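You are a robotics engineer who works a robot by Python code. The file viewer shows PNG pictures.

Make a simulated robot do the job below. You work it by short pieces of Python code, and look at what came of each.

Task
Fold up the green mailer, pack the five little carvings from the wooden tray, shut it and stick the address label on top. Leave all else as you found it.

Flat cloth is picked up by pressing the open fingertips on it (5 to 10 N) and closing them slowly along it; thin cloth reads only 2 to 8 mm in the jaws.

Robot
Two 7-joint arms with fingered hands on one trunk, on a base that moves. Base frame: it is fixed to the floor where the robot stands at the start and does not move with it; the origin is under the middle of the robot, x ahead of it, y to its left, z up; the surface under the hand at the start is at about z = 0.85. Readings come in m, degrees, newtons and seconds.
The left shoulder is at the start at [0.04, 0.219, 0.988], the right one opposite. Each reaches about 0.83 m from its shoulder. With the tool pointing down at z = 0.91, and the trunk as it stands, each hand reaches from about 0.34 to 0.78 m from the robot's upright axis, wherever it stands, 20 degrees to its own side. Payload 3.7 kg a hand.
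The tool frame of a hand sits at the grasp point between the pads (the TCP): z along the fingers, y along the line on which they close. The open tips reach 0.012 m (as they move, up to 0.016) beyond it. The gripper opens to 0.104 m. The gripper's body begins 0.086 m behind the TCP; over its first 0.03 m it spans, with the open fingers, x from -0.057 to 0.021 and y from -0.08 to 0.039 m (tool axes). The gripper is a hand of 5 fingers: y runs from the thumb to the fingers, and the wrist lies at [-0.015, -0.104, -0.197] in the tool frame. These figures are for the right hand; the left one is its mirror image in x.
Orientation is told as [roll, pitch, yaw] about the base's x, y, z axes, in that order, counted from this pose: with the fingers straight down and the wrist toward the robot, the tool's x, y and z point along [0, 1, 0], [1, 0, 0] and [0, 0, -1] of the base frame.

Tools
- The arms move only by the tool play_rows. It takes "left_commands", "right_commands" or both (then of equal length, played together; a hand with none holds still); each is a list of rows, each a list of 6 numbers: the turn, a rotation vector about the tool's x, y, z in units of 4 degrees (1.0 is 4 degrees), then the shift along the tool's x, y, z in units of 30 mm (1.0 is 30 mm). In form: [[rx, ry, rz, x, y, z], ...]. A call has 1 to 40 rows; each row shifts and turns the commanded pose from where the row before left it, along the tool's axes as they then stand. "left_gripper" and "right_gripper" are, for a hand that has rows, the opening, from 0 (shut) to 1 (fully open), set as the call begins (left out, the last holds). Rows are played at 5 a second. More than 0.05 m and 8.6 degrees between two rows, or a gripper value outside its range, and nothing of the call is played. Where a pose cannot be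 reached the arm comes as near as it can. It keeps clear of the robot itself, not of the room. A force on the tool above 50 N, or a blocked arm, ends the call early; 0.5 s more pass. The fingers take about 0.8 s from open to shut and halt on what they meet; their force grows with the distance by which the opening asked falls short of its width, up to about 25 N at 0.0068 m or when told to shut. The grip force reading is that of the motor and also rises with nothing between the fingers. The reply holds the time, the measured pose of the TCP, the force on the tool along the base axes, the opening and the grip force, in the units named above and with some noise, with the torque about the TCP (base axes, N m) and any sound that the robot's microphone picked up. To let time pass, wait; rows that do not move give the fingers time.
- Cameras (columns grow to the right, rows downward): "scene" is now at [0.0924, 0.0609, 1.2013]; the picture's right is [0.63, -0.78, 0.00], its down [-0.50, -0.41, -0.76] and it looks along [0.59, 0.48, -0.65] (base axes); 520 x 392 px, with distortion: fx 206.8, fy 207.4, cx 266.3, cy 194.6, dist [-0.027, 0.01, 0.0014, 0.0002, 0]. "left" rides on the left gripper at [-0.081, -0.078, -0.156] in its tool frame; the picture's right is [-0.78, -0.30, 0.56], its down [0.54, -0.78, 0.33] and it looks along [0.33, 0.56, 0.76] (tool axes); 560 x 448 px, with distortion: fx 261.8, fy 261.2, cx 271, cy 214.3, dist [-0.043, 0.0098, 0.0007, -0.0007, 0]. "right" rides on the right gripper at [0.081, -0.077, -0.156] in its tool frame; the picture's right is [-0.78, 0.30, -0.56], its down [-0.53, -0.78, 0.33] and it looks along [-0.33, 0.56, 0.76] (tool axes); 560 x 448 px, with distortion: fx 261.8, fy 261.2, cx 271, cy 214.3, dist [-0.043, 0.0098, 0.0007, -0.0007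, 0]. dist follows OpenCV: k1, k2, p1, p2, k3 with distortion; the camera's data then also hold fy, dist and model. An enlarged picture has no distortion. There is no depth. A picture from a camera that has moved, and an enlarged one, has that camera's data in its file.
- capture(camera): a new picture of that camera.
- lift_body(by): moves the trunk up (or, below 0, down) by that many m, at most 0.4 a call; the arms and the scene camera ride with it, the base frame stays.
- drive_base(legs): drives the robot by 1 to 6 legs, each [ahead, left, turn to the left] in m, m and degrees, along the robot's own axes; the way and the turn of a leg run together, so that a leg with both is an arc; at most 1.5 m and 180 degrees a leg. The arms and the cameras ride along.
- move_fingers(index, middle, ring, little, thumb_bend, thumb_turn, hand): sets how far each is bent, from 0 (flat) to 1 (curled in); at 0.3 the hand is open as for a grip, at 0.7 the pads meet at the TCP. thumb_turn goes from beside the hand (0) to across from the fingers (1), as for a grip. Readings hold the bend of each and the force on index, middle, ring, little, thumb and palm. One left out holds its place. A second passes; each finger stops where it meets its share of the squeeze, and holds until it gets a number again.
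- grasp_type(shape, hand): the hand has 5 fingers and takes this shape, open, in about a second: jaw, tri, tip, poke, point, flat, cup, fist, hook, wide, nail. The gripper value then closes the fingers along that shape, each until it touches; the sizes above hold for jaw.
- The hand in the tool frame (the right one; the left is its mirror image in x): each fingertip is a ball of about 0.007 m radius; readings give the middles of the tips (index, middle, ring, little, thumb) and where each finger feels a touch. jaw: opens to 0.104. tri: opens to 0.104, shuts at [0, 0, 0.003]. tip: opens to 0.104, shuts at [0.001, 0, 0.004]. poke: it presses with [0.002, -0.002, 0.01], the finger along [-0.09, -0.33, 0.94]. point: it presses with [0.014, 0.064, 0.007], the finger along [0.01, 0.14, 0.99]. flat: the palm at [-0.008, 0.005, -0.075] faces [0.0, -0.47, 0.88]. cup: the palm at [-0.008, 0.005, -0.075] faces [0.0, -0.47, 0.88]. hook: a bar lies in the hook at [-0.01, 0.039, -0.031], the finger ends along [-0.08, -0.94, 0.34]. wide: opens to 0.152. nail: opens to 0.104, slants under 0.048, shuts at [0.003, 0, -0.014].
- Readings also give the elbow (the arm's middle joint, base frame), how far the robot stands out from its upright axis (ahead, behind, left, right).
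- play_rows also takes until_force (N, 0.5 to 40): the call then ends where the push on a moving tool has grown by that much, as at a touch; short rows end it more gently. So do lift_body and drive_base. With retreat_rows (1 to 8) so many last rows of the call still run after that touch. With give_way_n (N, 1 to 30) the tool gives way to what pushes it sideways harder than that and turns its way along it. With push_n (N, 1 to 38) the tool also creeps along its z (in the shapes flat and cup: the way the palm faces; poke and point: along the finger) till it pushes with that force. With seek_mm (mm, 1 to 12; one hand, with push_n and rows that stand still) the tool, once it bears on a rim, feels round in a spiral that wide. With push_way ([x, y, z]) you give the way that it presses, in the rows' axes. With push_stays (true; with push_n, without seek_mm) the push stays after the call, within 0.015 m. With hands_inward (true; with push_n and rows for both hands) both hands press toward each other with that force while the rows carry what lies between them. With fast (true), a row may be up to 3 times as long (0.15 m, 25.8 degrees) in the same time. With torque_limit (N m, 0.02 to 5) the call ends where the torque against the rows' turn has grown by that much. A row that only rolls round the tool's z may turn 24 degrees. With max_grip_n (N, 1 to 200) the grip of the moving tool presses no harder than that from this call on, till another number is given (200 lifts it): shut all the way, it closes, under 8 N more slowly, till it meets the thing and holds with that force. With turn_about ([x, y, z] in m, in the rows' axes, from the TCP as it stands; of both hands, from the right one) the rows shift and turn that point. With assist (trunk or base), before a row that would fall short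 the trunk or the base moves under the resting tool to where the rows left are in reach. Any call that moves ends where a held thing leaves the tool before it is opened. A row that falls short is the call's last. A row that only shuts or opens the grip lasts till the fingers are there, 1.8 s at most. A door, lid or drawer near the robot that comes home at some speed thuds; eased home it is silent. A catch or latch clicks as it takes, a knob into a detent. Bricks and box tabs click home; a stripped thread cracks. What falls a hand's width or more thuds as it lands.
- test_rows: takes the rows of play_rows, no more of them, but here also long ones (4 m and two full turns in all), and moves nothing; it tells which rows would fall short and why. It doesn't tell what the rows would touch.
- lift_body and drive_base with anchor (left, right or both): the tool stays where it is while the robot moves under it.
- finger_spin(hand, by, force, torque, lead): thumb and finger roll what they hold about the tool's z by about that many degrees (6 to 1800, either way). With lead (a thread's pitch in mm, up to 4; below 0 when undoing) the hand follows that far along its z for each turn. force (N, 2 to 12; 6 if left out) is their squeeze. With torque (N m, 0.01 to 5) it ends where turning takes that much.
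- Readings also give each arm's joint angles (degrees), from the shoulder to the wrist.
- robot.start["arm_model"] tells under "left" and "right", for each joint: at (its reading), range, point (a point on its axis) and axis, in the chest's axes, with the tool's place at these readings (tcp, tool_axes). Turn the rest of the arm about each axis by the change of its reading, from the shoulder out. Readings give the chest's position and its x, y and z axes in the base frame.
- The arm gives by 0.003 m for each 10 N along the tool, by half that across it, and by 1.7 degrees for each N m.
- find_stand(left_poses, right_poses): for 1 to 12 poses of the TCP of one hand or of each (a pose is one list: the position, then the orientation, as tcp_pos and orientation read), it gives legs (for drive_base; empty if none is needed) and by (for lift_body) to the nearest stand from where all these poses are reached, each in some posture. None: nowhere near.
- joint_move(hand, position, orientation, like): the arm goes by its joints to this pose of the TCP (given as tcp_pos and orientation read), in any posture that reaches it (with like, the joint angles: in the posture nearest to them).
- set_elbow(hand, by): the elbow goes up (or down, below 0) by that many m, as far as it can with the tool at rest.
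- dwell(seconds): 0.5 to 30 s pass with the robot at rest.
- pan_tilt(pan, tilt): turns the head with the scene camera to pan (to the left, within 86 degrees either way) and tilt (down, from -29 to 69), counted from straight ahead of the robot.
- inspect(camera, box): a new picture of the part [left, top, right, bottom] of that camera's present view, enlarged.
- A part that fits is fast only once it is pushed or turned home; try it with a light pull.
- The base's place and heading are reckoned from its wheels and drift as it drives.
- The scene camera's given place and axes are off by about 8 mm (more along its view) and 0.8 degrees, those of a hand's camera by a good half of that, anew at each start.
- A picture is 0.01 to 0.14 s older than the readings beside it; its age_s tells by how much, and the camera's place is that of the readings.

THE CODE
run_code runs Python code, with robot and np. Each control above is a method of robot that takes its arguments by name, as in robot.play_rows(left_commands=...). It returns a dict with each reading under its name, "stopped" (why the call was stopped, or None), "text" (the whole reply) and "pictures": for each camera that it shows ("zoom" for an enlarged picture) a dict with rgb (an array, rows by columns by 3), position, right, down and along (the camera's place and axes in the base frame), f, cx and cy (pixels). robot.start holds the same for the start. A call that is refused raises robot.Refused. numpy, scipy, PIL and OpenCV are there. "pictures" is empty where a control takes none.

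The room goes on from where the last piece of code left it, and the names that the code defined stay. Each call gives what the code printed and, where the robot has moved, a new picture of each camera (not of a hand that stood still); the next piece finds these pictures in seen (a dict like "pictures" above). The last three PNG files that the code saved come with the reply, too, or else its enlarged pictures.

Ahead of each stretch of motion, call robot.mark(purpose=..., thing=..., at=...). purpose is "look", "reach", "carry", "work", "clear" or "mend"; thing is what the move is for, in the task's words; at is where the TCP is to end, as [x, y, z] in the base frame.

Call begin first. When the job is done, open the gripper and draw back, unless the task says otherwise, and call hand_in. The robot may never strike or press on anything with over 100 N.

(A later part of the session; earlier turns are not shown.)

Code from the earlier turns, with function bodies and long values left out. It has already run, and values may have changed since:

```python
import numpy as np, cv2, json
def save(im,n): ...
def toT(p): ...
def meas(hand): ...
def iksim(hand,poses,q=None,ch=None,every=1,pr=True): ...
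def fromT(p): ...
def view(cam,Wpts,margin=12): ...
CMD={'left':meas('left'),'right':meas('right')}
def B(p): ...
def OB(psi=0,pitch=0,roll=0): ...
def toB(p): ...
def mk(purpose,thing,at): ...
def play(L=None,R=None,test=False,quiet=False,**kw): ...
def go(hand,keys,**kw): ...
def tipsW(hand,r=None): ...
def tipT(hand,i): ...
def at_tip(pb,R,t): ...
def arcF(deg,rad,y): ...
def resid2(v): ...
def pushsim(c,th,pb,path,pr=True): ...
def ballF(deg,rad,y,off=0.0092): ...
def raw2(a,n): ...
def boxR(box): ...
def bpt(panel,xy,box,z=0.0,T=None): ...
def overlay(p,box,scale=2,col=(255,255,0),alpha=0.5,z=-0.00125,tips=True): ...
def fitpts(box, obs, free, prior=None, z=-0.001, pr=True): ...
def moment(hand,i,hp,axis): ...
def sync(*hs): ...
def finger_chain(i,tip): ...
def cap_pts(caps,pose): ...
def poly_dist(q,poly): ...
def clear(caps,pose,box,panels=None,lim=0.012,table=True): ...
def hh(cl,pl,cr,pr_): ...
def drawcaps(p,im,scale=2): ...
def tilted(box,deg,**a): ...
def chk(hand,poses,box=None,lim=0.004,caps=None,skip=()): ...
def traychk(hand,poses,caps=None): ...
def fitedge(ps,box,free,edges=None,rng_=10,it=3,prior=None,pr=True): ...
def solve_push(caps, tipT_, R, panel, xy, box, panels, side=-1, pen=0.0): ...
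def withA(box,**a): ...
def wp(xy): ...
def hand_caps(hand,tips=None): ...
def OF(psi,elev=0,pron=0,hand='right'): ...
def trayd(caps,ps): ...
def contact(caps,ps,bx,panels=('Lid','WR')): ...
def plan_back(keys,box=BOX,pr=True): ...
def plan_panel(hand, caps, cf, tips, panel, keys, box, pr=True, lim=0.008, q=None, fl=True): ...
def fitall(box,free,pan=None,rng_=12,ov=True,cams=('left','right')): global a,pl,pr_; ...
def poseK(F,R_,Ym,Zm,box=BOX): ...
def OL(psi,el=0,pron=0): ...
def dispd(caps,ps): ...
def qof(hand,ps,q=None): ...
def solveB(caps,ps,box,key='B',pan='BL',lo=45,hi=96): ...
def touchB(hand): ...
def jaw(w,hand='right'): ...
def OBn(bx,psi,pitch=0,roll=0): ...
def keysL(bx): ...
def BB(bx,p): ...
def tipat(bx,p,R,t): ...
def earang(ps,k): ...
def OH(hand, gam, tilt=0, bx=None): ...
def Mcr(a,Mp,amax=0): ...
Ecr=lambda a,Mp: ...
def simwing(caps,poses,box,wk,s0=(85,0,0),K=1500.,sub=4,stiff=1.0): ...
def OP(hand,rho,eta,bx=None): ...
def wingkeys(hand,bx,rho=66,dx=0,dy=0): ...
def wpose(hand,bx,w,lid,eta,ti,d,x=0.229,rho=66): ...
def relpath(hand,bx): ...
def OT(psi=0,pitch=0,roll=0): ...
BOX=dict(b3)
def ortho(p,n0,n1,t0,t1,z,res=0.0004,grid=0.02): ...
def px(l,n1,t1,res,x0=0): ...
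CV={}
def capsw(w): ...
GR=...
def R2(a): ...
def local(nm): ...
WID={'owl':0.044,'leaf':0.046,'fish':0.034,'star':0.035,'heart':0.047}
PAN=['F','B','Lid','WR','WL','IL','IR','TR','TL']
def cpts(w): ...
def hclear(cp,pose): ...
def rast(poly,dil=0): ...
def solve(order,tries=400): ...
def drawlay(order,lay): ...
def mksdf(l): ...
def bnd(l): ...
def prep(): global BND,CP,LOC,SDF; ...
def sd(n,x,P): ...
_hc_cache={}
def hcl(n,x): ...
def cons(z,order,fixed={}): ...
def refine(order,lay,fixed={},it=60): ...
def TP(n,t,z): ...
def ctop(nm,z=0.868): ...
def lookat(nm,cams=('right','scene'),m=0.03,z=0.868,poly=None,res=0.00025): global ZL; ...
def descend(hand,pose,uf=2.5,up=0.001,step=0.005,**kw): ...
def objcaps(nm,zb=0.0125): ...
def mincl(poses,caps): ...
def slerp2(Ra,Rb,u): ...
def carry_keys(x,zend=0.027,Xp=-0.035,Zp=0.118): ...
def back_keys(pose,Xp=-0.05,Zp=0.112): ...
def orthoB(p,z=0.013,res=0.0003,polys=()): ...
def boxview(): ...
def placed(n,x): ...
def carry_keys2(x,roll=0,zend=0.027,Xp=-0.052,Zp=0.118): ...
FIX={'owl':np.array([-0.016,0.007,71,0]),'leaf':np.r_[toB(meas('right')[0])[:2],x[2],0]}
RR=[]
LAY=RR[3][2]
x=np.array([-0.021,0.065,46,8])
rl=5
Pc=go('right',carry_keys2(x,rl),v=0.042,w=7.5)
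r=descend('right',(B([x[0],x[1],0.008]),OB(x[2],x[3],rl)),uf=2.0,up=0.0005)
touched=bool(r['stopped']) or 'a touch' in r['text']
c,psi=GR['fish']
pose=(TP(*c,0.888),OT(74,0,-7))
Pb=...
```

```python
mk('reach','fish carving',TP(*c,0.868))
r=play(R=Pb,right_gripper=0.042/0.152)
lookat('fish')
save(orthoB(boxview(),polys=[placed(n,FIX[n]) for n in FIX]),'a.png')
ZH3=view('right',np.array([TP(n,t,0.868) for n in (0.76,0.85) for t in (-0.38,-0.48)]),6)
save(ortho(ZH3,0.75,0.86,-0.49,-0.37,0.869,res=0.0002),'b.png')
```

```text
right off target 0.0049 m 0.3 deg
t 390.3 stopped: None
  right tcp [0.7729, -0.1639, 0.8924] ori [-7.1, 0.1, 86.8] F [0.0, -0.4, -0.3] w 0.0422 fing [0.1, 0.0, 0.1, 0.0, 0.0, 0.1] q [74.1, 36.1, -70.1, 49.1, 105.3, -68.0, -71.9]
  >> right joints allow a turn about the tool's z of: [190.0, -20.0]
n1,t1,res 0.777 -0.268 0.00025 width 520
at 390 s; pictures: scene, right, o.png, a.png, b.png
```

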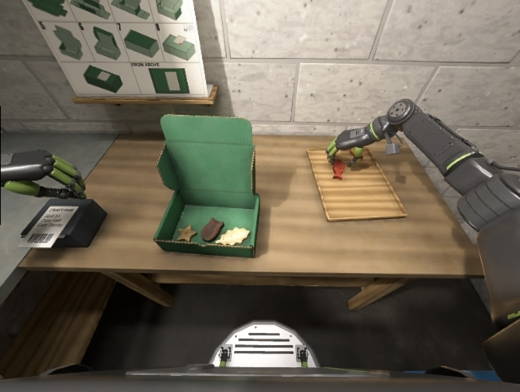

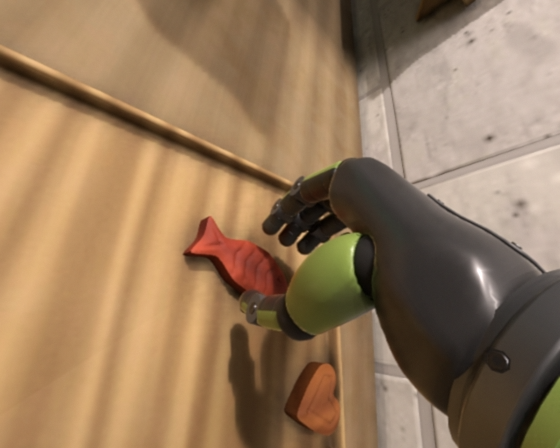

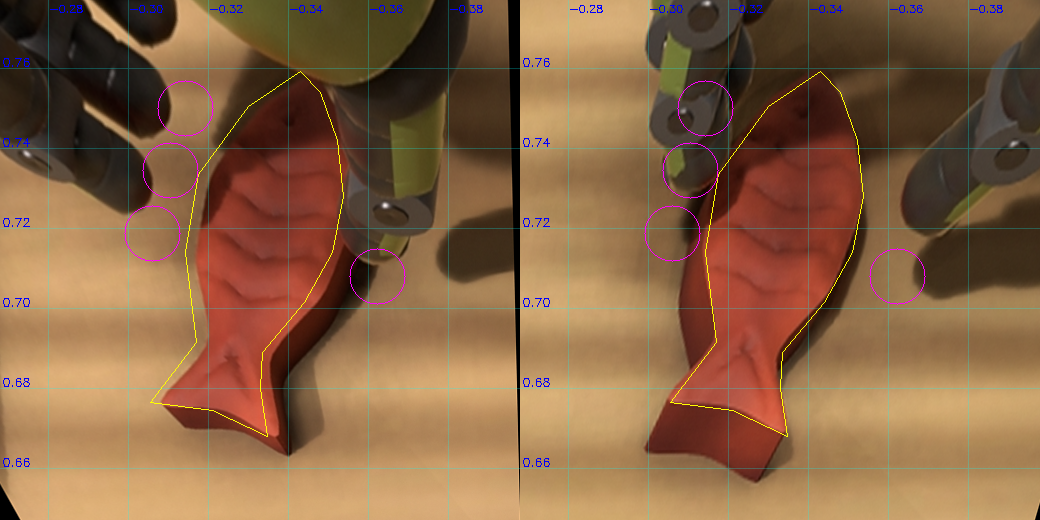

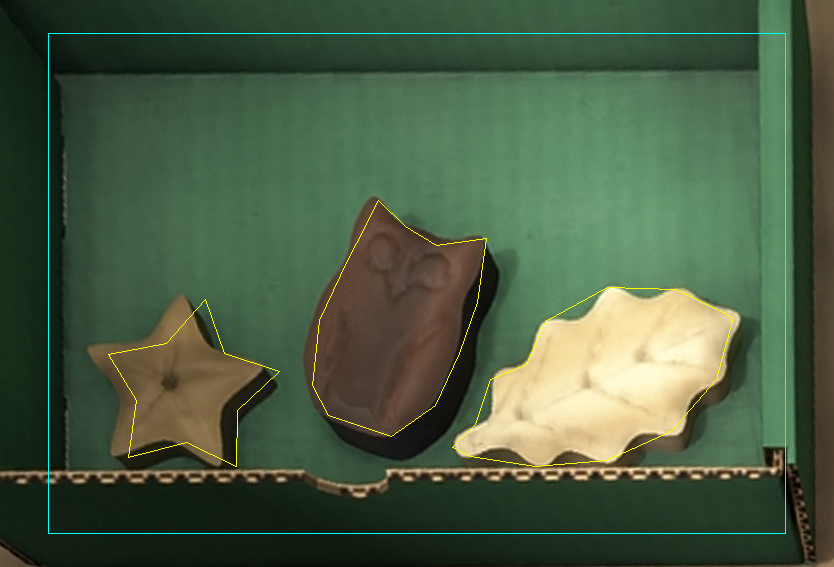

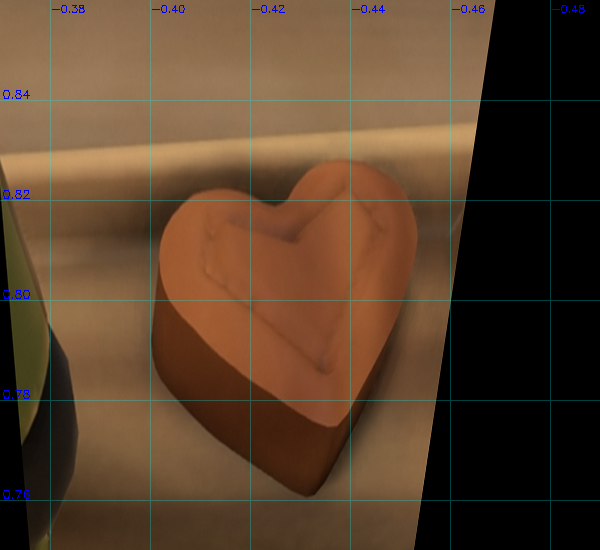

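```python
sync('right')
mk('reach','fish carving',TP(0.719,-0.334,0.867))
r=descend('right',(TP(0.7195,-0.334,0.858),OT(74,0,-6)),uf=2.0,up=0.0005,step=0.006,right_gripper=0.052/0.152)
print(np.round(toT(tipsW('right')),4))
if toT(tipsW('right'))[[0,1,4],2].min()<0.867:
    sync('right')
    r=play(R=[CMD['right']]*2,right_gripper=0.0,max_grip_n=8)
    print(np.round(toT(tipsW('right')),4))
lookat('fish')
```

```text
right off target 0.0097 m 0.3 deg
t 392.7 stopped: None
  right tcp [0.7759, -0.1619, 0.8682] ori [-6.3, 0.0, 87.1] F [0.1, 0.2, 1.2] w 0.0509 fing [1.3, 0.1, 0.0, 0.0, 0.0, 0.0] q [72.3, 33.3, -69.0, 43.5, 105.6, -68.3, -75.7]
  >> right joints allow a turn about the tool's z of: [180.0, -10.0]
  >> a touch in row 6; it went on from row 7
[[ 0.7234 -0.3012  0.8631]
 [ 0.7391 -0.3047  0.8656]
 [ 0.7544 -0.3087  0.8705]
 [ 0.7687 -0.311   0.8845]
 [ 0.7102 -0.3658  0.8664]]
  right off target 0.0008 m 0.1 deg
t 394.4 stopped: None
  right tcp [0.7758, -0.1624, 0.8679] ori [-6.3, 0.1, 87.1] F [-0.1, 0.3, 0.6] w 0.0307 fing [4.5, 2.0, 1.2, 0.1, 7.7, 0.1] q [72.3, 33.4, -69.1, 43.6, 105.6, -68.3, -75.7]
  >> right joints allow a turn about the tool's z of: [180.0, -10.0]
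[[ 0.7192 -0.3115  0.8636]
 [ 0.7361 -0.3151  0.865 ]
 [ 0.7499 -0.3262  0.871 ]
 [ 0.7636 -0.3275  0.8841]
 [ 0.712  -0.3579  0.8644]]
n1,t1,res 0.777 -0.268 0.00025 width 520
at 394 s; pictures: scene, right, o.png
```

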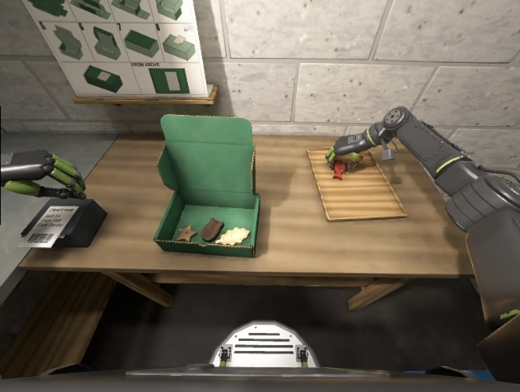

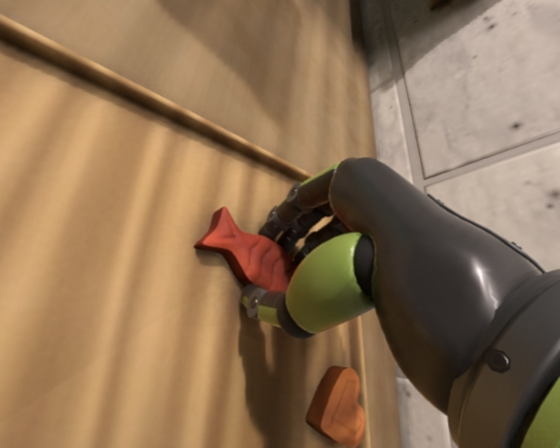

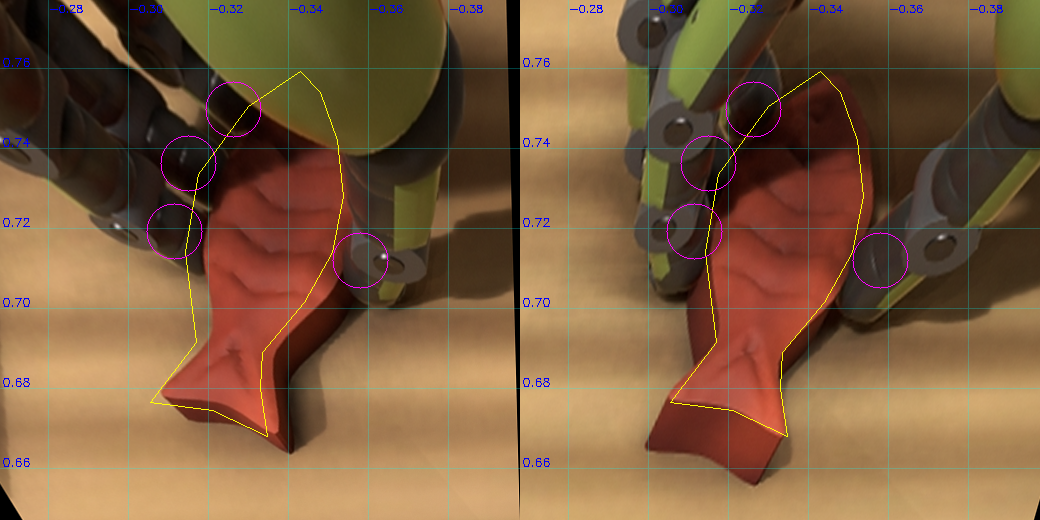

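```python
c0=CV['fish'].mean(0);CV['fish']=(CV['fish']-c0)@R2(-2).T+c0+[0,-0.0025]
GR['fish']=(tuple(toT(meas('right')[0])[:2]),74.1);WID['fish']=0.033
CV['heart']=px([(330,427),(250,382),(190,325),(160,260),(172,212),(220,188),(275,206),(305,172),(345,160),(395,178),(417,235),(392,325)],0.86,-0.37,0.0002)+[0.001,0.001]
GR['heart']=((0.805,-0.429),-27)
FIX['star']=np.array([-0.0204,0.067,48,0])
prep();_hc_cache.clear()
order=['owl','leaf','star','fish','heart']
l0=dict(LAY);l0['heart']=np.array([0.022,0.048,-8,10])
m,LAY=refine(order,l0,FIX,it=40);print(m,{n:np.round(v,3).tolist() for n,v in LAY.items()})
save(drawlay(order,LAY),'a.png')
x=LAY['fish'].copy();rl=-3
Pc=go('right',carry_keys2(x,rl,Xp=-0.045),v=0.04,w=7.5);print(len(Pc))
mincl(Pc,hand_caps('right')+objcaps('fish'));mincl([(B([x[0],x[1],0.018]),Pc[-1][1])],capsw(0.042));t=play(R=Pc,test=True);iksim('right',Pc,every=3)
```

```text
5.9342293504595585 {'owl': [-0.016, 0.009, 71.0, 0.0], 'leaf': [-0.024, -0.055, 26.892, 0.0], 'star': [-0.02, 0.067, 48.0, 0.0], 'fish': [0.029, -0.046, -21.778, 10.0], 'heart': [0.024, 0.044, -16.882, 10.0]}
18
11:30 12:16 13:2(WR/middle1) 14:7(WR/ring1) 15:6(WR/little1) 16:9(Lid/middle1) 17:5(B/middle1)
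0:4(B/index2)
TEST 18 rows: every row is in reach
right fingertips at the last pose, as now bent (base frame): [[0.517, 0.129, 0.878], [0.514, 0.112, 0.879], [0.504, 0.097, 0.883], [0.5, 0.084, 0.895], [0.471, 0.134, 0.871]]
0 [ 73.  34. -65.  46. 102. -71. -73.] err 0.000 elbow [ 0.48 -0.36  1.09]
3 [ 67.  49. -63.  89.  83. -60. -24.] err 0.000 elbow [ 0.44 -0.44  1.09]
6 [ 65.  52. -65. 123.  52. -70.  32.] err 0.000 elbow [ 0.43 -0.45  1.09]
9 [  70.   35.  -74.  140.   36. -106.   75.] err 0.000 elbow [ 0.48 -0.36  1.08]
12 [  96.    6.  -98.  125.   56. -112.  123.] err 0.000 elbow [ 0.5  -0.2   1.19]
15 [  95.  -13. -105.   94.   61. -107.  130.] err 0.000 elbow [ 0.47 -0.11  1.19]
17 [  86.  -13. -108.   89.   52. -106.  129.] err 0.000 elbow [ 0.47 -0.1   1.14]
at 394 s; pictures: scene, a.png
```

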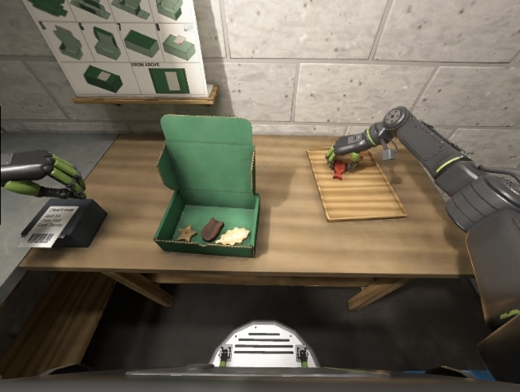

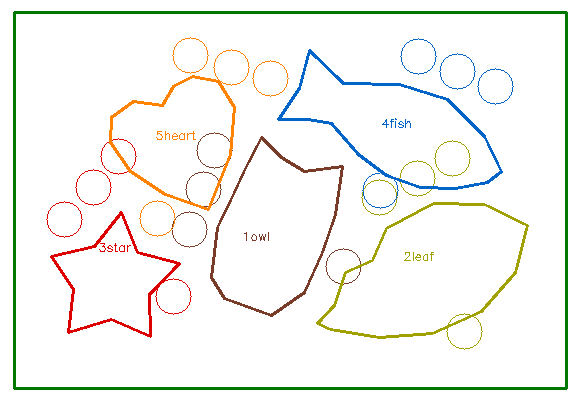

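```python
def carry_keys3(x,roll=0,zend=0.031,Zp=0.116):
    P0,R0_=CMD['right'];b0=toB(P0);Rt=OB(x[2],x[3],roll);Xp=-0.045
    return [(P0+[0,0,0.028],R0_),
        (B([b0[0]*0.7+Xp*0.3,b0[1]*0.72-0.17*0.28,0.09]),slerp2(R0_,Rt,0.2)),
        (B([Xp*0.9+b0[0]*0.1,-0.2,Zp]),slerp2(R0_,Rt,0.55)),
        (B([-0.04,min(x[1]-0.04,-0.06),Zp-0.003]),slerp2(R0_,Rt,0.82)),
        (B([-0.006,x[1]+(0.003 if x[1]<0 else -0.012),0.082]),slerp2(R0_,Rt,0.97)),(B([x[0]-0.008,x[1],0.05]),Rt),(B([x[0]-0.002,x[1],zend]),Rt)]
x=np.array([0.028,-0.045,-21,14]);rl=-3
Pc=go('right',carry_keys3(x,rl),v=0.04,w=7.5);print(len(Pc))
mincl(Pc,hand_caps('right')+objcaps('fish'));mincl([(B([x[0],x[1],0.018]),Pc[-1][1])],capsw(0.042));t=play(R=Pc,test=True);iksim('right',Pc,every=4)
if 'every row' in t['text'] and all(clear(hand_caps('right')+objcaps('fish'),p,BOX,panels=PAN,lim=0.008,table=False)==[] for p in Pc):
    mk('carry','fish carving',B([x[0],x[1],0.017]))
    r=play(R=Pc)
    print(toB(meas('right')[0]),r['right_grasp_force'])
    p=view('right',np.array([B([i*.08,j,0.01]) for i in(-1,1) for j in(-0.12,0.11)]),4)
    save(np.vstack([orthoB(p,z=0.031),orthoB(p,z=0.013,polys=[placed(n,FIX[n]) for n in FIX])]),'o.png')
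```

```text
18
10:30 11:27 12:23 13:27 14:26 15:26 16:14 17:11(IR/little2)
0:6(B/index2)
TEST 18 rows: every row is in reach
right fingertips at the last pose, as now bent (base frame): [[0.514, 0.13, 0.883], [0.511, 0.113, 0.884], [0.501, 0.098, 0.887], [0.496, 0.085, 0.9], [0.468, 0.134, 0.873]]
0 [ 73.  34. -65.  46. 102. -71. -73.] err 0.000 elbow [ 0.48 -0.36  1.09]
4 [ 66.  53. -63. 105.  73. -59.  -5.] err 0.000 elbow [ 0.43 -0.45  1.09]
8 [ 66.  44. -69. 139.  39. -89.  55.] err 0.000 elbow [ 0.46 -0.41  1.07]
12 [  95.    1.  -99.  126.   51. -113.  120.] err 0.000 elbow [ 0.5  -0.17  1.19]
16 [  90.  -15. -109.   92.   54. -109.  132.] err 0.000 elbow [ 0.46 -0.09  1.16]
17 [  86.  -15. -109.   90.   50. -109.  130.] err 0.000 elbow [ 0.46 -0.1   1.14]
  right off target 0.0028 m 0.0 deg
t 398.6 stopped: None
  right tcp [0.4911, 0.1317, 0.8831] ori [-3.0, -14.0, -12.3] F [0.8, 0.3, -0.9] w 0.0298 fing [3.8, 2.6, 0.1, 0.0, 6.9, 0.1] q [80.4, -12.7, -103.8, 90.4, 42.4, -113.6, 125.7]
  >> right joints allow a turn about the tool's z of: [30.0, -110.0]
[ 0.0258 -0.0424  0.0319] 7.7
at 399 s; pictures: scene, right, o.png
```

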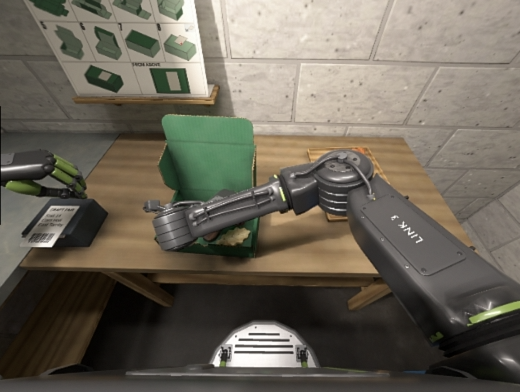

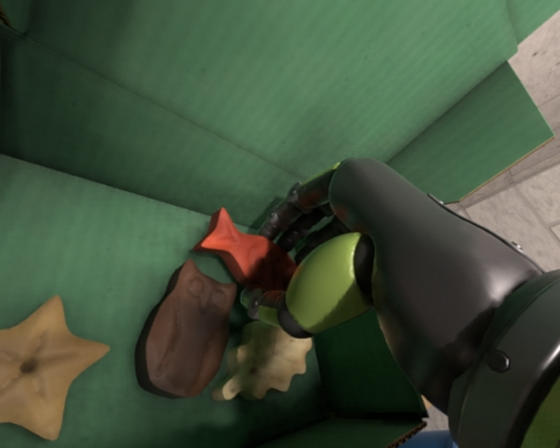

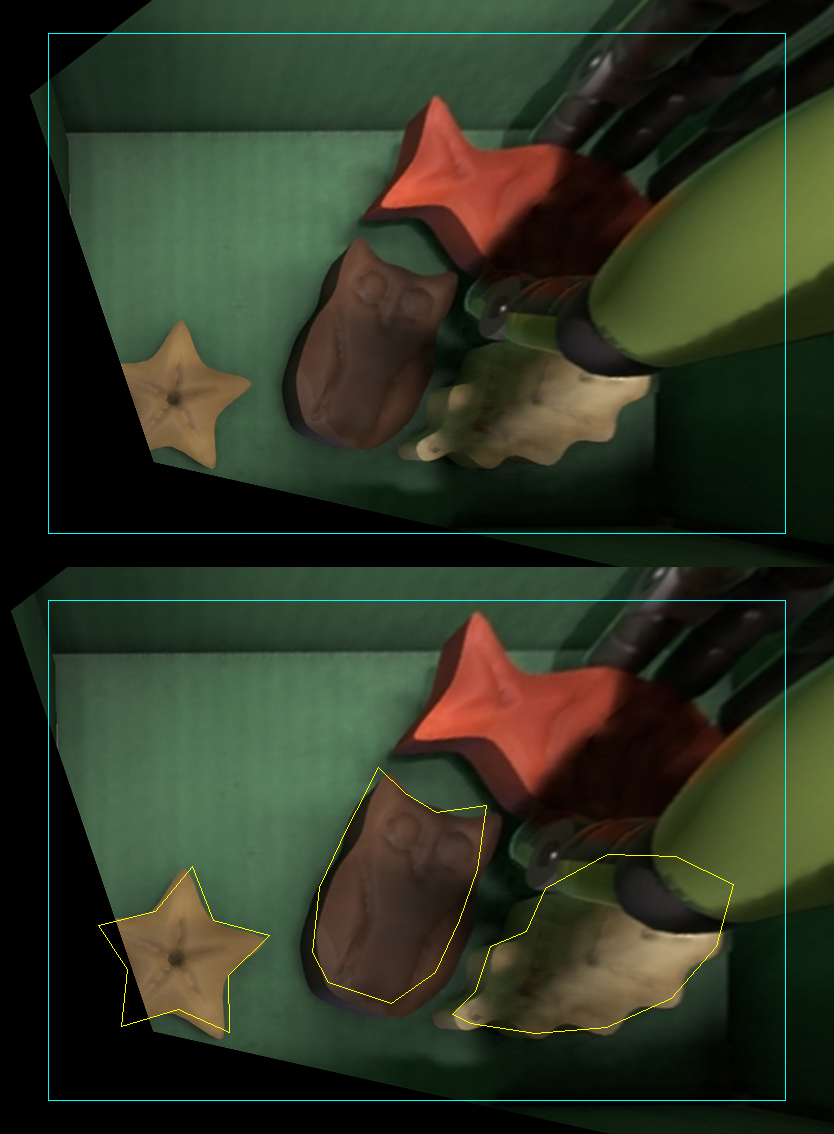

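```python
sync('right')
mk('carry','fish carving',B([0.028,-0.046,0.017]))
r=descend('right',(B([0.028,-0.0465,0.010]),OB(-21,13,-3)),uf=2.0,up=0.0005)
print(toB(meas('right')[0]),np.round(toB(tipsW('right')),4))
FIX['fish']=np.r_[toB(meas('right')[0])[:2],-21,0]
# plan the heart: fingertips on the rim behind its right lobe
def heartpose(w,n,t,zt,pit,psi=-27):
    R=OT(psi,pit);tp=jaw(w);tp[:,2]-=0.002;mid=(tp[0]+tp[1])/2
    return (TP(n,t,zt)-R@mid,R)
w=0.066;hp=heartpose(w,0.8315,-0.445,0.876,4)
print(np.round(toT(jaw(w)@hp[1].T+hp[0]),4),toT(hp[0]));print(qof('right',hp))
```

```text
right off target 0.0112 m 0.6 deg
t 400.4 stopped: None
  right tcp [0.4919, 0.1306, 0.8724] ori [-3.1, -13.6, -12.2] F [-0.8, 1.1, 0.0] w 0.0302 fing [4.2, 2.3, 0.6, 0.0, 7.9, 0.0] q [76.2, -11.6, -101.6, 90.0, 37.4, -114.9, 122.7]
  >> right joints allow a turn about the tool's z of: [30.0, -220.0]
  >> a touch in row 4; it went on from row 6
[ 0.0264 -0.0436  0.0212] [[ 0.0486 -0.0463  0.0221]
 [ 0.0435 -0.0622  0.0231]
 [ 0.0322 -0.0748  0.0264]
 [ 0.0247 -0.0879  0.0389]
 [ 0.0045 -0.0345  0.0127]]
[[ 0.8355 -0.4375  0.8743]
 [ 0.8278 -0.4526  0.8738]
 [ 0.8211 -0.4672  0.8783]
 [ 0.812  -0.4805  0.8932]
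 [ 0.7606 -0.4061  0.8706]] [ 0.7969 -0.4245  0.8769]
(array([ 82.1491,  31.7746, -95.6466,  47.7713,  56.6644, -51.5018,  58.8548]), np.float64(7.386312689078281e-05))
at 400 s; pictures: scene, right
```

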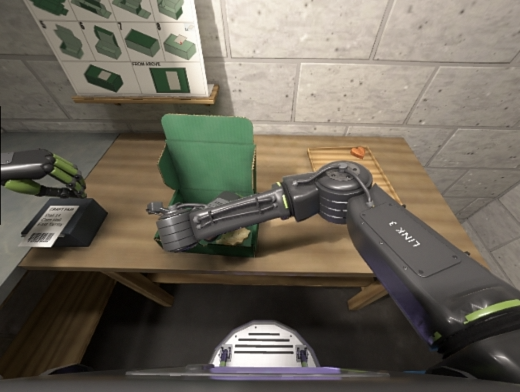

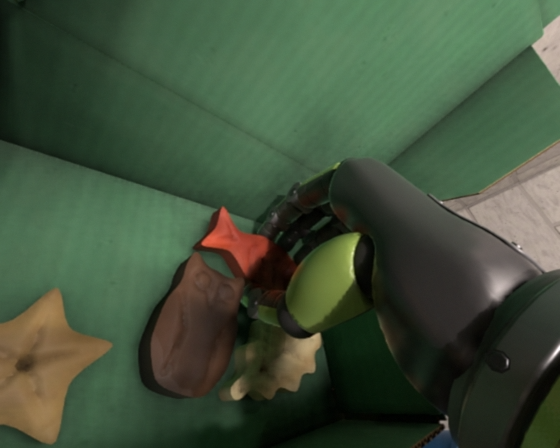

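```python
sync('right')
def back_keys3(pose,Zp=0.112):
    P0,R0_=CMD['right'];b0=toB(P0);b1=toB(pose[0]);Rt=pose[1]
    return [(B([b0[0]-0.007,b0[1],0.05]),R0_),(B([-0.006,b0[1]+(0.002 if b0[1]<0 else -0.012),0.082]),R0_),
            (B([-0.042,min(b0[1]-0.04,-0.06),Zp]),slerp2(R0_,Rt,0.1)),(B([-0.035,-0.2,Zp]),slerp2(R0_,Rt,0.3)),
            (B([b1[0]*0.7,b1[1]*0.85,0.09]),slerp2(R0_,Rt,0.8)),(pose[0]+[0,0,0.018]-fromT([0.004,0,0]),Rt),pose]
pose=(hp[0]+[0,0,0.016],hp[1])
Pb=[CMD['right']]*2+go('right',back_keys3(pose),v=0.042,w=7.5)
mincl(Pb,capsw(0.042));t=play(R=Pb,test=True);iksim('right',Pb,every=4)
if 'every row' in t['text'] and all(clear(capsw(0.042),p,BOX,panels=PAN,lim=0.006,table=False)==[] for p in Pb[3:]):
    mk('reach','heart carving',hp[0])
    r=play(R=Pb,right_gripper=0.041/0.152)
    lookat('heart',z=0.869)
    save(orthoB(boxview(),polys=[placed(n,FIX[n]) for n in FIX]),'a.png')
```

```text
0:7(B/index2) 1:7(B/index2) 2:9(IR/little3) 3:19 4:24 5:24 6:22
TEST 21 rows: every row is in reach
right fingertips at the last pose, as now bent (base frame): [[0.895, -0.233, 0.889], [0.892, -0.249, 0.889], [0.883, -0.264, 0.893], [0.879, -0.279, 0.905], [0.849, -0.227, 0.887]]
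0 [  78.  -12. -103.   90.   39. -113.  124.] err 0.004 elbow [ 0.46 -0.11  1.1 ]
4 [ 100.  -15. -105.  102.   66. -113.  139.] err 0.000 elbow [ 0.46 -0.09  1.21]
8 [ 110.   10. -112.  134.   69. -105.  148.] err 0.000 elbow [ 0.49 -0.23  1.27]
12 [ 100.   41. -108.  123.   48.  -93.  111.] err 0.000 elbow [ 0.48 -0.39  1.2 ]
16 [ 86.  44. -91.  90.  45. -76.  79.] err 0.000 elbow [ 0.47 -0.41  1.15]
20 [ 76.  32. -77.  49.  46. -58.  53.] err 0.000 elbow [ 0.49 -0.35  1.1 ]
  right off target 0.0017 m 0.3 deg
t 405.9 stopped: None
  right tcp [0.8733, -0.2346, 0.8924] ori [0.0, -4.3, -13.9] F [0.4, -0.3, 0.0] w 0.0401 fing [0.0, 0.0, 0.0, 0.0, 0.0, 0.0] q [91.3, 30.9, -115.5, 49.3, 69.6, -46.0, 62.9]
  >> right joints allow a turn about the tool's z of: [40.0, -50.0]
n1,t1,res 0.875 -0.362 0.00025 width 520
at 406 s; pictures: scene, right, o.png, a.png
```

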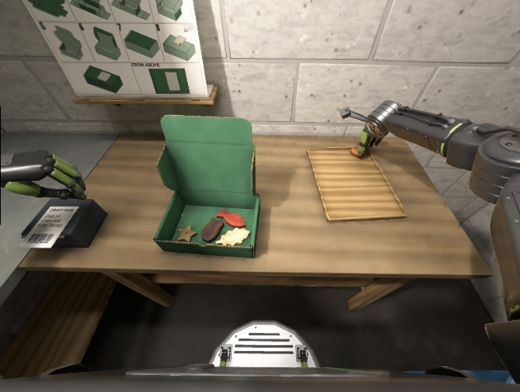

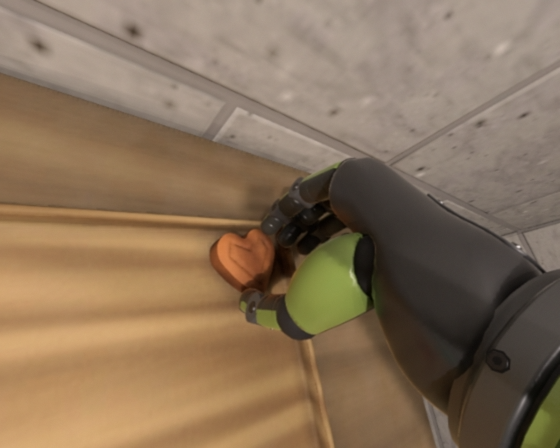

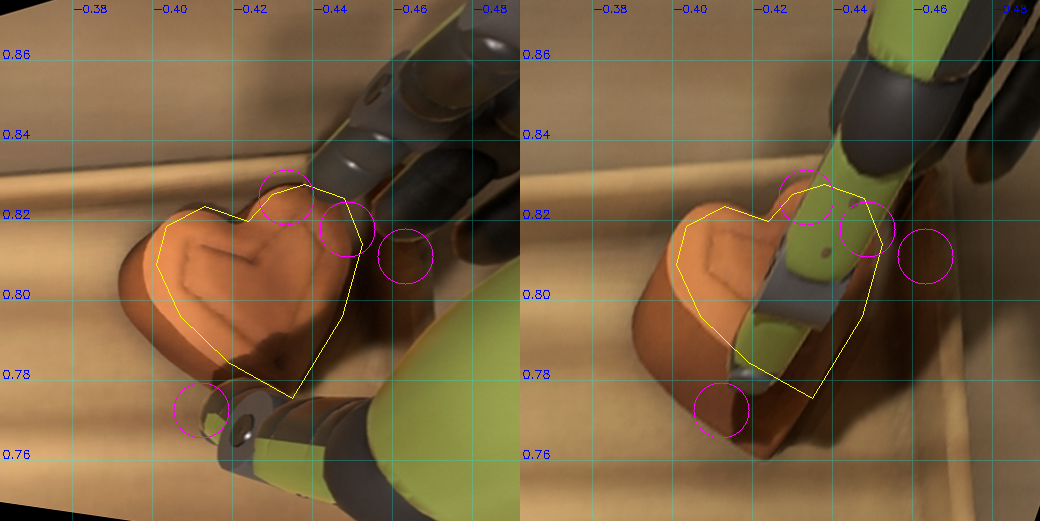

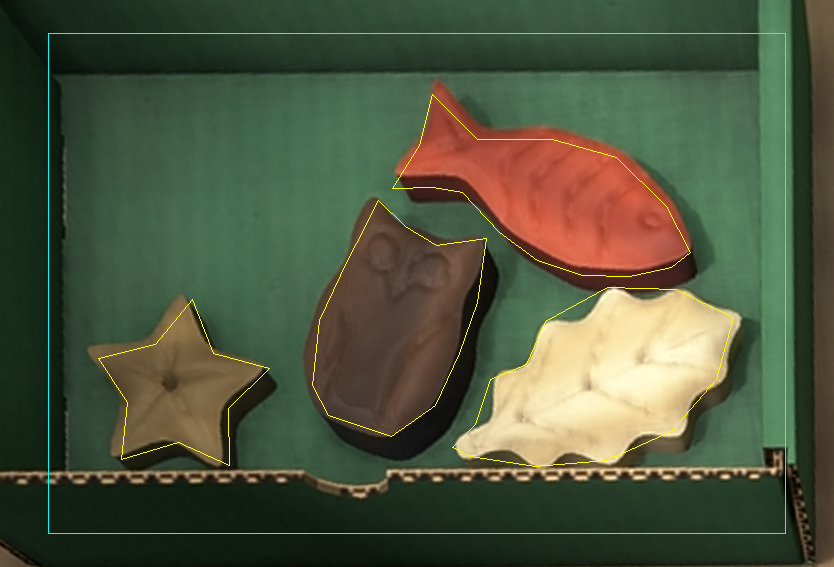

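```python
ZTray0=view('scene',np.array([TP(n,t,0.868) for n in (0.49,0.86) for t in (-0.21,-0.50)]),3)
sync('right');p0=toT(meas('right')[0]);print(p0,toT(CMD['right'][0]))
tg=TP(p0[0]-0.0025,p0[1]+0.0045,0.868)
mk('reach','heart carving',tg+[0,0,0.008])
r=descend('right',(tg,OT(-27,3)),uf=2.5,up=0.0,step=0.005,right_gripper=0.066/0.152)
print(np.round(toT(tipsW('right')),4),r['right_touch'] if 'right_touch' in r else None)
lookat('heart',z=0.869)
```

```text
[ 0.7977 -0.4259  0.8924] [ 0.7971 -0.4243  0.8915]
  right off target 0.0111 m 0.2 deg
t 408.1 stopped: None
  right tcp [0.8709, -0.2322, 0.879] ori [-0.1, -2.9, -14.0] F [-0.2, -0.5, -0.3] w 0.0663 fing [0.3, 0.2, 0.0, 0.0, 0.0, 0.1] q [89.6, 30.0, -114.4, 47.5, 70.5, -46.1, 61.5]
  >> right joints allow a turn about the tool's z of: [30.0, -40.0]
  >> a touch in row 5; it went on from row 6
[[ 0.8342 -0.4367  0.8767]
 [ 0.8275 -0.4515  0.8769]
 [ 0.82   -0.4657  0.8817]
 [ 0.8139 -0.4794  0.8938]
 [ 0.7596 -0.4047  0.8738]] None
n1,t1,res 0.875 -0.362 0.00025 width 520
at 408 s; pictures: scene, right, o.png
```

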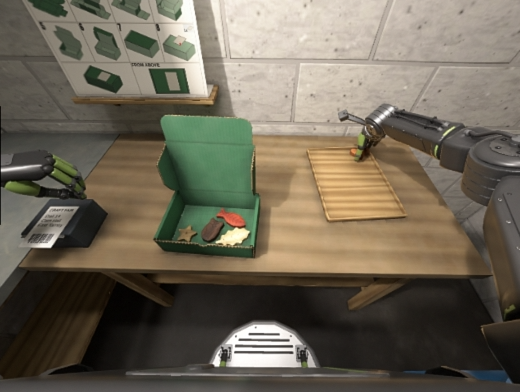

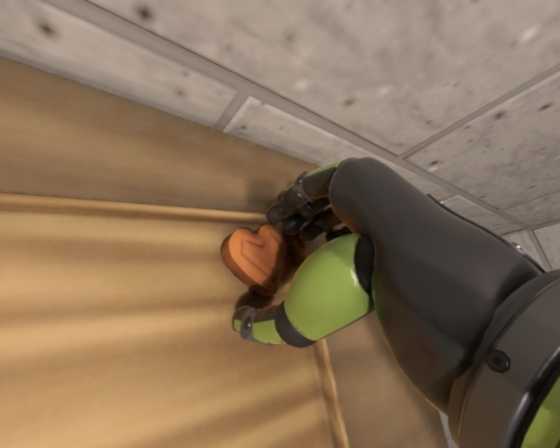

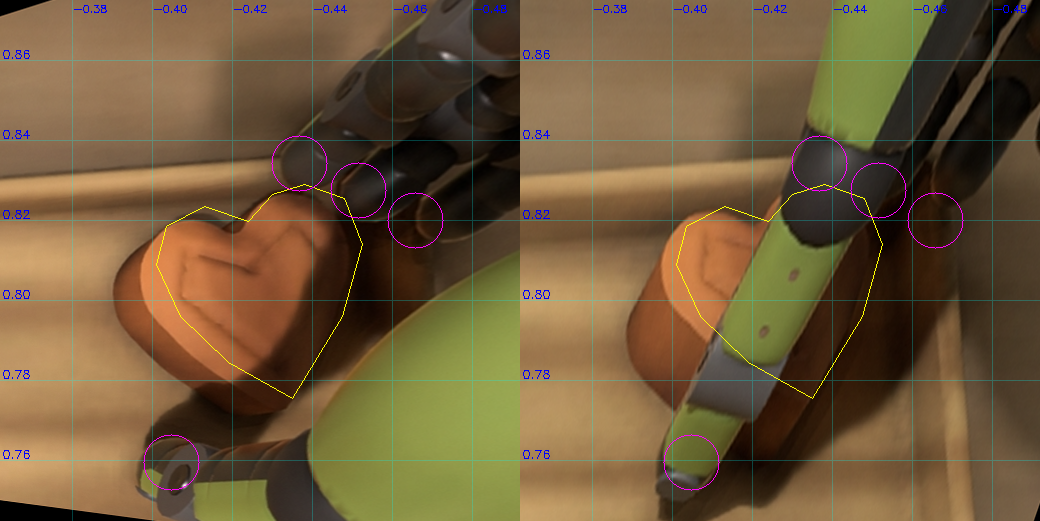

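```python
sync('right');P0,R0_=CMD['right'];d=fromT([np.cos(np.radians(153)),np.sin(np.radians(153)),0])
ss=[0.002,0.004,0.006,0.008,0.011,0.014,0.017,0.020,0.023,0.026,0.028,0.028]
Pk=[(P0+d*s_,OT(-27,3-2.5*s_/0.028)) for s_ in ss]
mk('work','heart carving',Pk[-1][0]-[0,0,0.011])
r=play(R=Pk,push_n=2.0)
print(np.round(toT(tipsW('right')),4))
lookat('heart',z=0.869,poly=CV['heart']+[-0.022,0.011])
```

```text
right off target 0.0085 m 0.1 deg
t 410.8 stopped: None
  right tcp [0.8438, -0.2259, 0.8705] ori [0.0, -0.4, -13.9] F [-0.4, -0.3, -0.2] w 0.066 fing [0.1, 0.0, 0.0, 0.1, 0.0, 0.0] q [90.8, 33.4, -114.8, 56.4, 68.3, -48.9, 66.6]
  >> right joints allow a turn about the tool's z of: [40.0, -60.0]
[[ 0.8091 -0.4243  0.8665]
 [ 0.8024 -0.4391  0.8666]
 [ 0.7952 -0.4535  0.8714]
 [ 0.7895 -0.4674  0.8834]
 [ 0.7344 -0.3924  0.8671]]
n1,t1,res 0.853 -0.351 0.00025 width 520
at 411 s; pictures: scene, right, o.png
```

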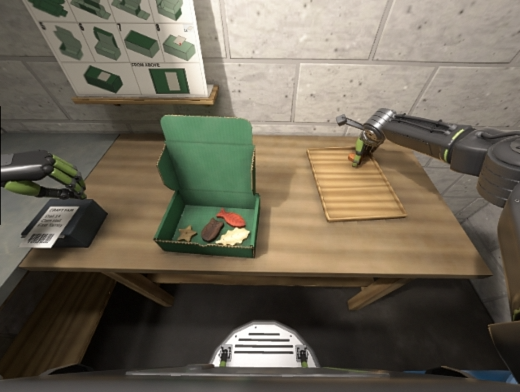

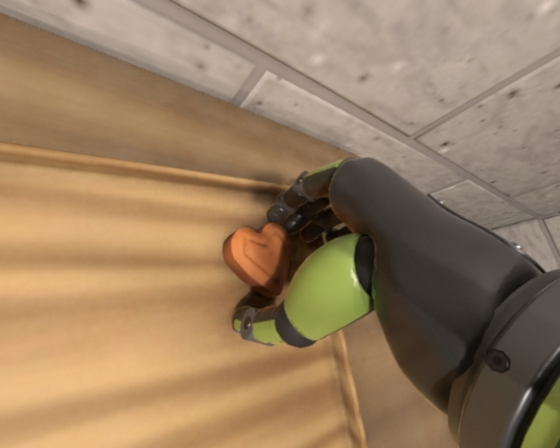

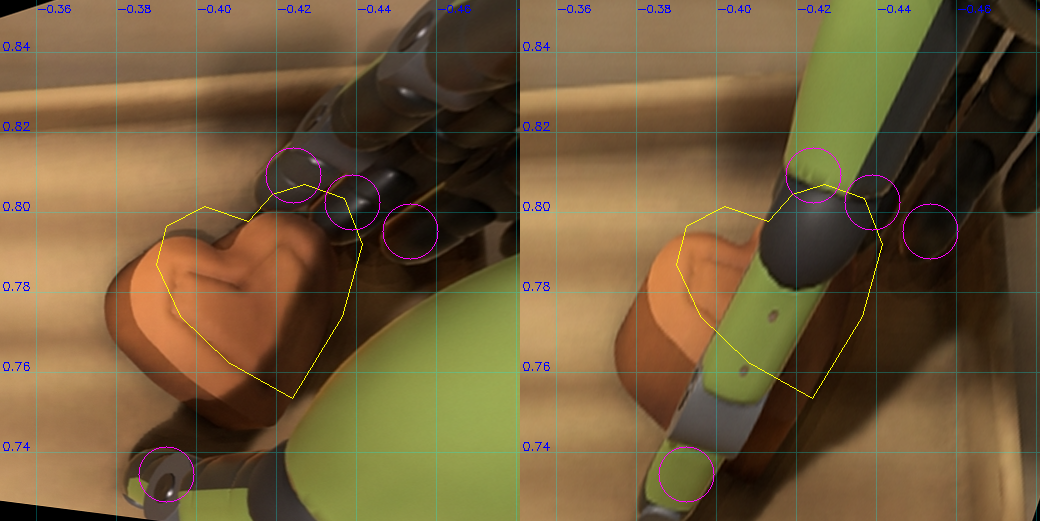

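```python
sync('right');P0,R0_=CMD['right']
mk('reach','heart carving',P0-[0,0,0.003])
r=descend('right',(P0-[0,0,0.005]+fromT([0.0,0.001,0]),R0_),uf=2.0,up=0.0005,step=0.003)
print(np.round(toT(tipsW('right')),4))
sync('right')
r=play(R=[CMD['right']]*2,right_gripper=0.0,max_grip_n=8)
print(np.round(toT(tipsW('right')),4))
lookat('heart',z=0.869,poly=CV['heart']+[-0.033,0.02])
```

```text
right off target 0.0014 m 0.0 deg
t 411.9 stopped: None
  right tcp [0.8444, -0.224, 0.8666] ori [0.0, -0.4, -13.9] F [0.1, -0.3, 0.8] w 0.066 fing [0.0, 0.4, 0.0, 0.1, 0.1, 0.0] q [90.2, 33.0, -114.7, 55.7, 68.1, -48.5, 66.6]
  >> right joints allow a turn about the tool's z of: [40.0, -60.0]
[[ 0.8102 -0.4226  0.8626]
 [ 0.8034 -0.4374  0.8627]
 [ 0.7962 -0.4518  0.8675]
 [ 0.7906 -0.4657  0.8795]
 [ 0.7354 -0.3907  0.8632]]
  right off target 0.0011 m 0.0 deg
t 413.0 stopped: None
  right tcp [0.8445, -0.2244, 0.8668] ori [0.0, -0.4, -13.9] F [0.5, -0.2, 0.5] w 0.0447 fing [1.1, 1.3, 0.0, 0.0, 2.0, 0.0] q [90.2, 33.0, -114.7, 55.7, 68.1, -48.5, 66.6]
  >> right joints allow a turn about the tool's z of: [40.0, -60.0]
[[ 0.7996 -0.4173  0.8638]
 [ 0.7928 -0.4317  0.8634]
 [ 0.7836 -0.4459  0.8673]
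 [ 0.7755 -0.4583  0.879 ]
 [ 0.7426 -0.395   0.8631]]
n1,t1,res 0.842 -0.342 0.00025 width 520
at 413 s; pictures: scene, right, o.png
```

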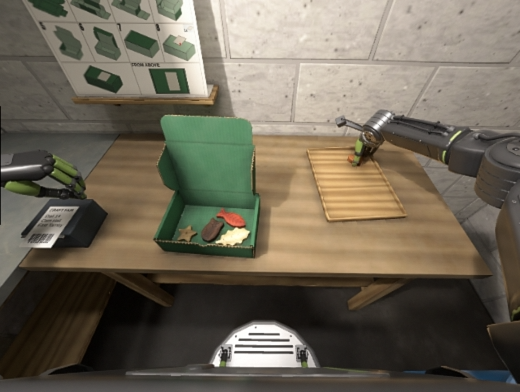

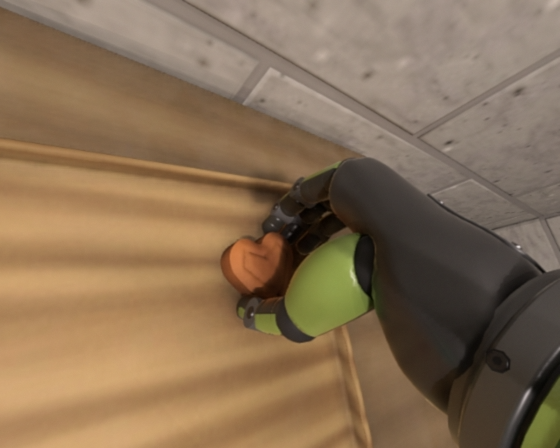

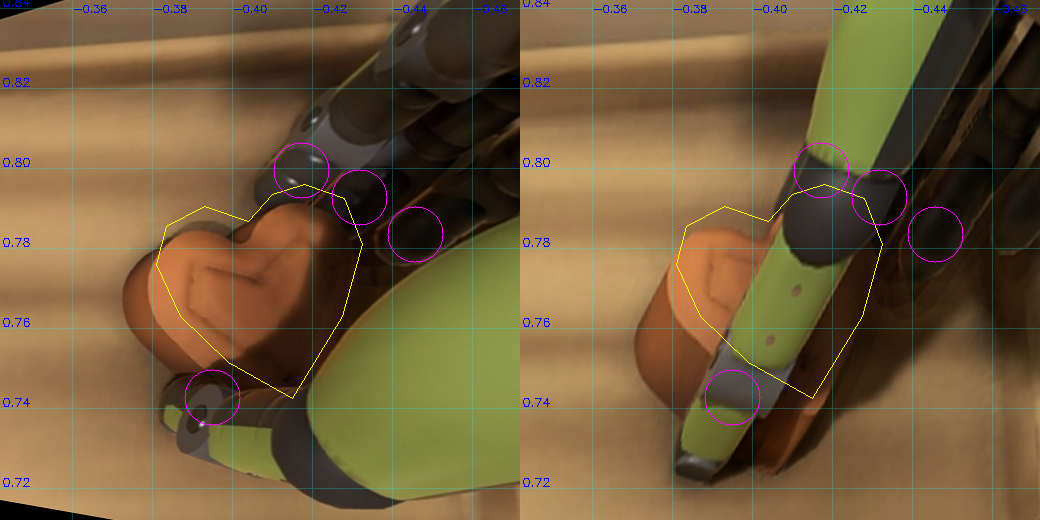

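```python
c0=CV['heart'].mean(0);CV['heart']=(CV['heart']-c0)@R2(2).T+c0+[-0.0385,0.022]
GR['heart']=(tuple(toT(meas('right')[0])[:2]),-27);WID['heart']=0.044
FIX['fish']=np.array([0.028,-0.0445,-22,0])
prep();_hc_cache.clear();RR=[]
for h in ([0.022,0.048,-8,10],[0.024,0.06,10,10],[0.026,0.05,-25,10]):
    l0=dict(LAY);l0['heart']=np.array(h);RR.append(refine(order,l0,FIX,it=40));print(round(RR[-1][0],1),np.round(RR[-1][1]['heart'],3))
save(np.hstack([drawlay(order,r[1]) for r in RR]),'a.png')
for x in ([0.026,0.048,-8,14],[0.024,0.05,0,15],[0.026,0.046,-15,14]):
    x=np.array(x);Pc=go('right',carry_keys3(x,0),v=0.042,w=7.5)
    mincl(Pc,hand_caps('right')+objcaps('heart'));mincl([(B([x[0],x[1],0.020]),Pc[-1][1])],capsw(0.052));t=play(R=Pc+[(B([x[0],x[1],0.016]),Pc[-1][1])],test=True);iksim('right',Pc,every=40)
```

```text
5.3 [  0.025   0.044 -17.777  10.   ]
5.3 [  0.025   0.044 -17.777  10.   ]
5.3 [  0.025   0.044 -17.777  10.   ]
12:32 13:23 14:25 15:23 16:23 17:32 18:14 19:6(B/middle2)
0:1(B/middle2)
TEST 21 rows: every row is in reach
right fingertips at the last pose, as now bent (base frame): [[0.506, 0.227, 0.871], [0.506, 0.21, 0.871], [0.505, 0.194, 0.874], [0.5, 0.179, 0.885], [0.447, 0.22, 0.857]]
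0 [  89.   35. -106.   58.   63.  -54.   64.] err 0.000 elbow [ 0.49 -0.36  1.15]
19 [  70.  -21.  -96.   79.   23. -106.  107.] err 0.000 elbow [ 0.43 -0.07  1.07]
12:32 13:23 14:25 15:22 16:22 17:31 18:15 19:7(B/middle2)
0:2(B/middle2)
TEST 21 rows: every row is in reach
right fingertips at the last pose, as now bent (base frame): [[0.503, 0.233, 0.871], [0.505, 0.216, 0.871], [0.506, 0.2, 0.875], [0.503, 0.184, 0.886], [0.445, 0.218, 0.856]]
0 [  89.   35. -106.   58.   63.  -54.   64.] err 0.000 elbow [ 0.49 -0.36  1.15]
19 [  79.  -19. -104.   84.   32.  -98.  112.] err 0.000 elbow [ 0.44 -0.08  1.11]
12:32 13:24 14:25 15:23 16:23 17:33 18:16 19:8(B/middle2)
0:4(B/middle2)
TEST 21 rows: right hand would fall short: row 20, 21 (row 20: the arm would meet the robot's body; short by 0.013 m and 0.0 degrees; the last pose is in reach with the trunk moved by -0.05 m; with assist the robot looks for a place from which the rows are in reach)
right fingertips at the last pose, as now bent (base frame): [[0.507, 0.222, 0.871], [0.505, 0.205, 0.871], [0.501, 0.189, 0.874], [0.495, 0.175, 0.885], [0.447, 0.222, 0.857]]
0 [  89.   35. -106.   58.   63.  -54.   64.] err 0.000 elbow [ 0.49 -0.36  1.15]
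19 [  62.  -21.  -88.   74.   12. -112.  102.] err 0.026 elbow [ 0.41 -0.07  1.03]
at 413 s; pictures: scene, a.png
```

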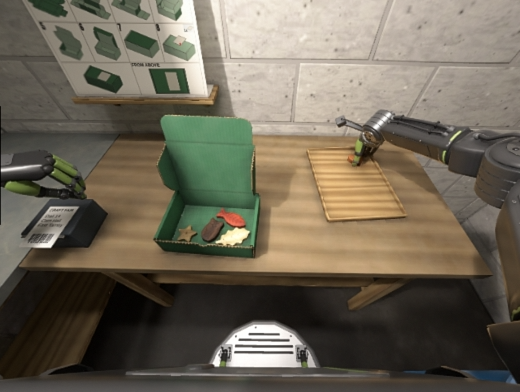

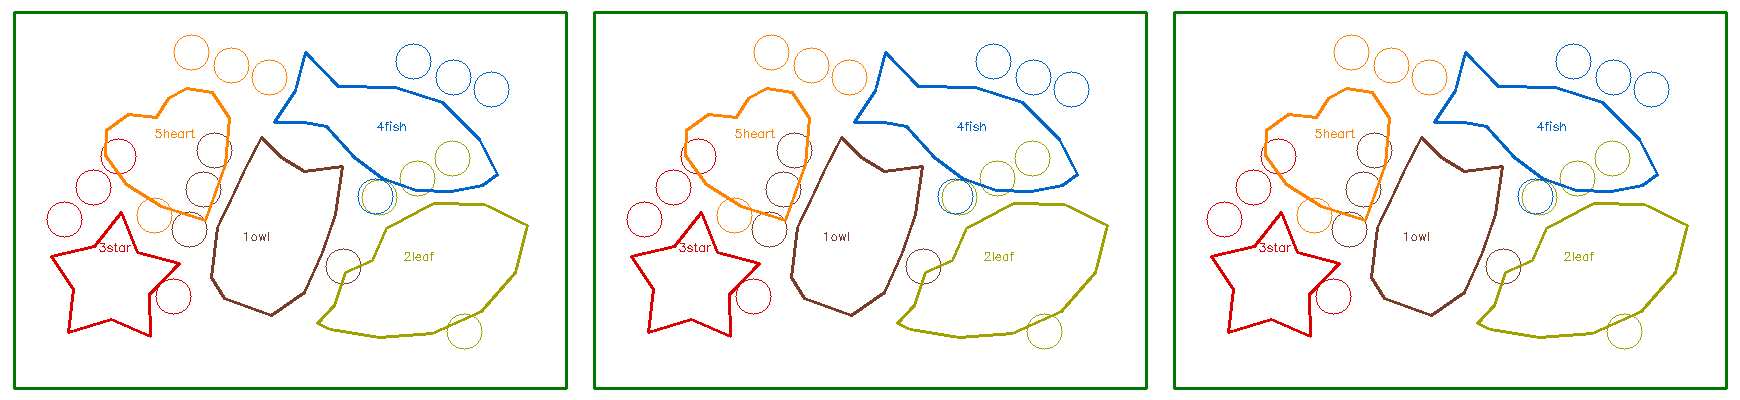

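```python
x=np.array([0.022,0.049,-7,15]);Pc=go('right',carry_keys3(x,0,zend=0.034),v=0.042,w=7.5)
mincl(Pc,hand_caps('right')+objcaps('heart'));mincl([(B([x[0],x[1],0.022]),Pc[-1][1])],capsw(0.052));t=play(R=Pc+[(B([x[0],x[1],0.018]),Pc[-1][1])],test=True)
if 'every row' in t['text']:
    mk('carry','heart carving',B([x[0],x[1],0.02]))
    r=play(R=Pc)
    print(toB(meas('right')[0]),r['right_grasp_force'],np.round(toB(tipsW('right')),4))
    p=view('right',np.array([B([i*.08,j,0.01]) for i in(-1,1) for j in(-0.06,0.12)]),4)
    save(np.vstack([orthoB(p,z=0.03),orthoB(p,z=0.013,polys=[placed(n,FIX[n]) for n in FIX])]),'o.png')
```

```text
12:32 13:23 14:25 15:23 16:22 17:31 18:20 19:10(B/middle2)
0:6(B/middle2)
TEST 21 rows: every row is in reach
right fingertips at the last pose, as now bent (base frame): [[0.502, 0.228, 0.873], [0.502, 0.211, 0.873], [0.501, 0.195, 0.876], [0.496, 0.18, 0.888], [0.443, 0.22, 0.858]]
  right off target 0.0033 m 0.4 deg
t 417.5 stopped: None
  right tcp [0.4727, 0.2217, 0.8822] ori [0.3, -14.8, 1.8] F [0.9, -0.1, -0.1] w 0.0433 fing [4.7, 2.5, 0.0, 0.1, 7.1, 0.1] q [73.4, -20.2, -99.0, 80.9, 27.0, -105.0, 110.2]
  >> right joints allow a turn about the tool's z of: [0.0, -170.0]
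[0.0213 0.0493 0.031 ] 8.2 [[ 0.0498  0.0514  0.0351]
 [ 0.0485  0.0356  0.0348]
 [ 0.0383  0.0207  0.0362]
 [ 0.0365  0.0054  0.0481]
 [-0.008   0.0529  0.0199]]
at 418 s; pictures: scene, right, o.png
```

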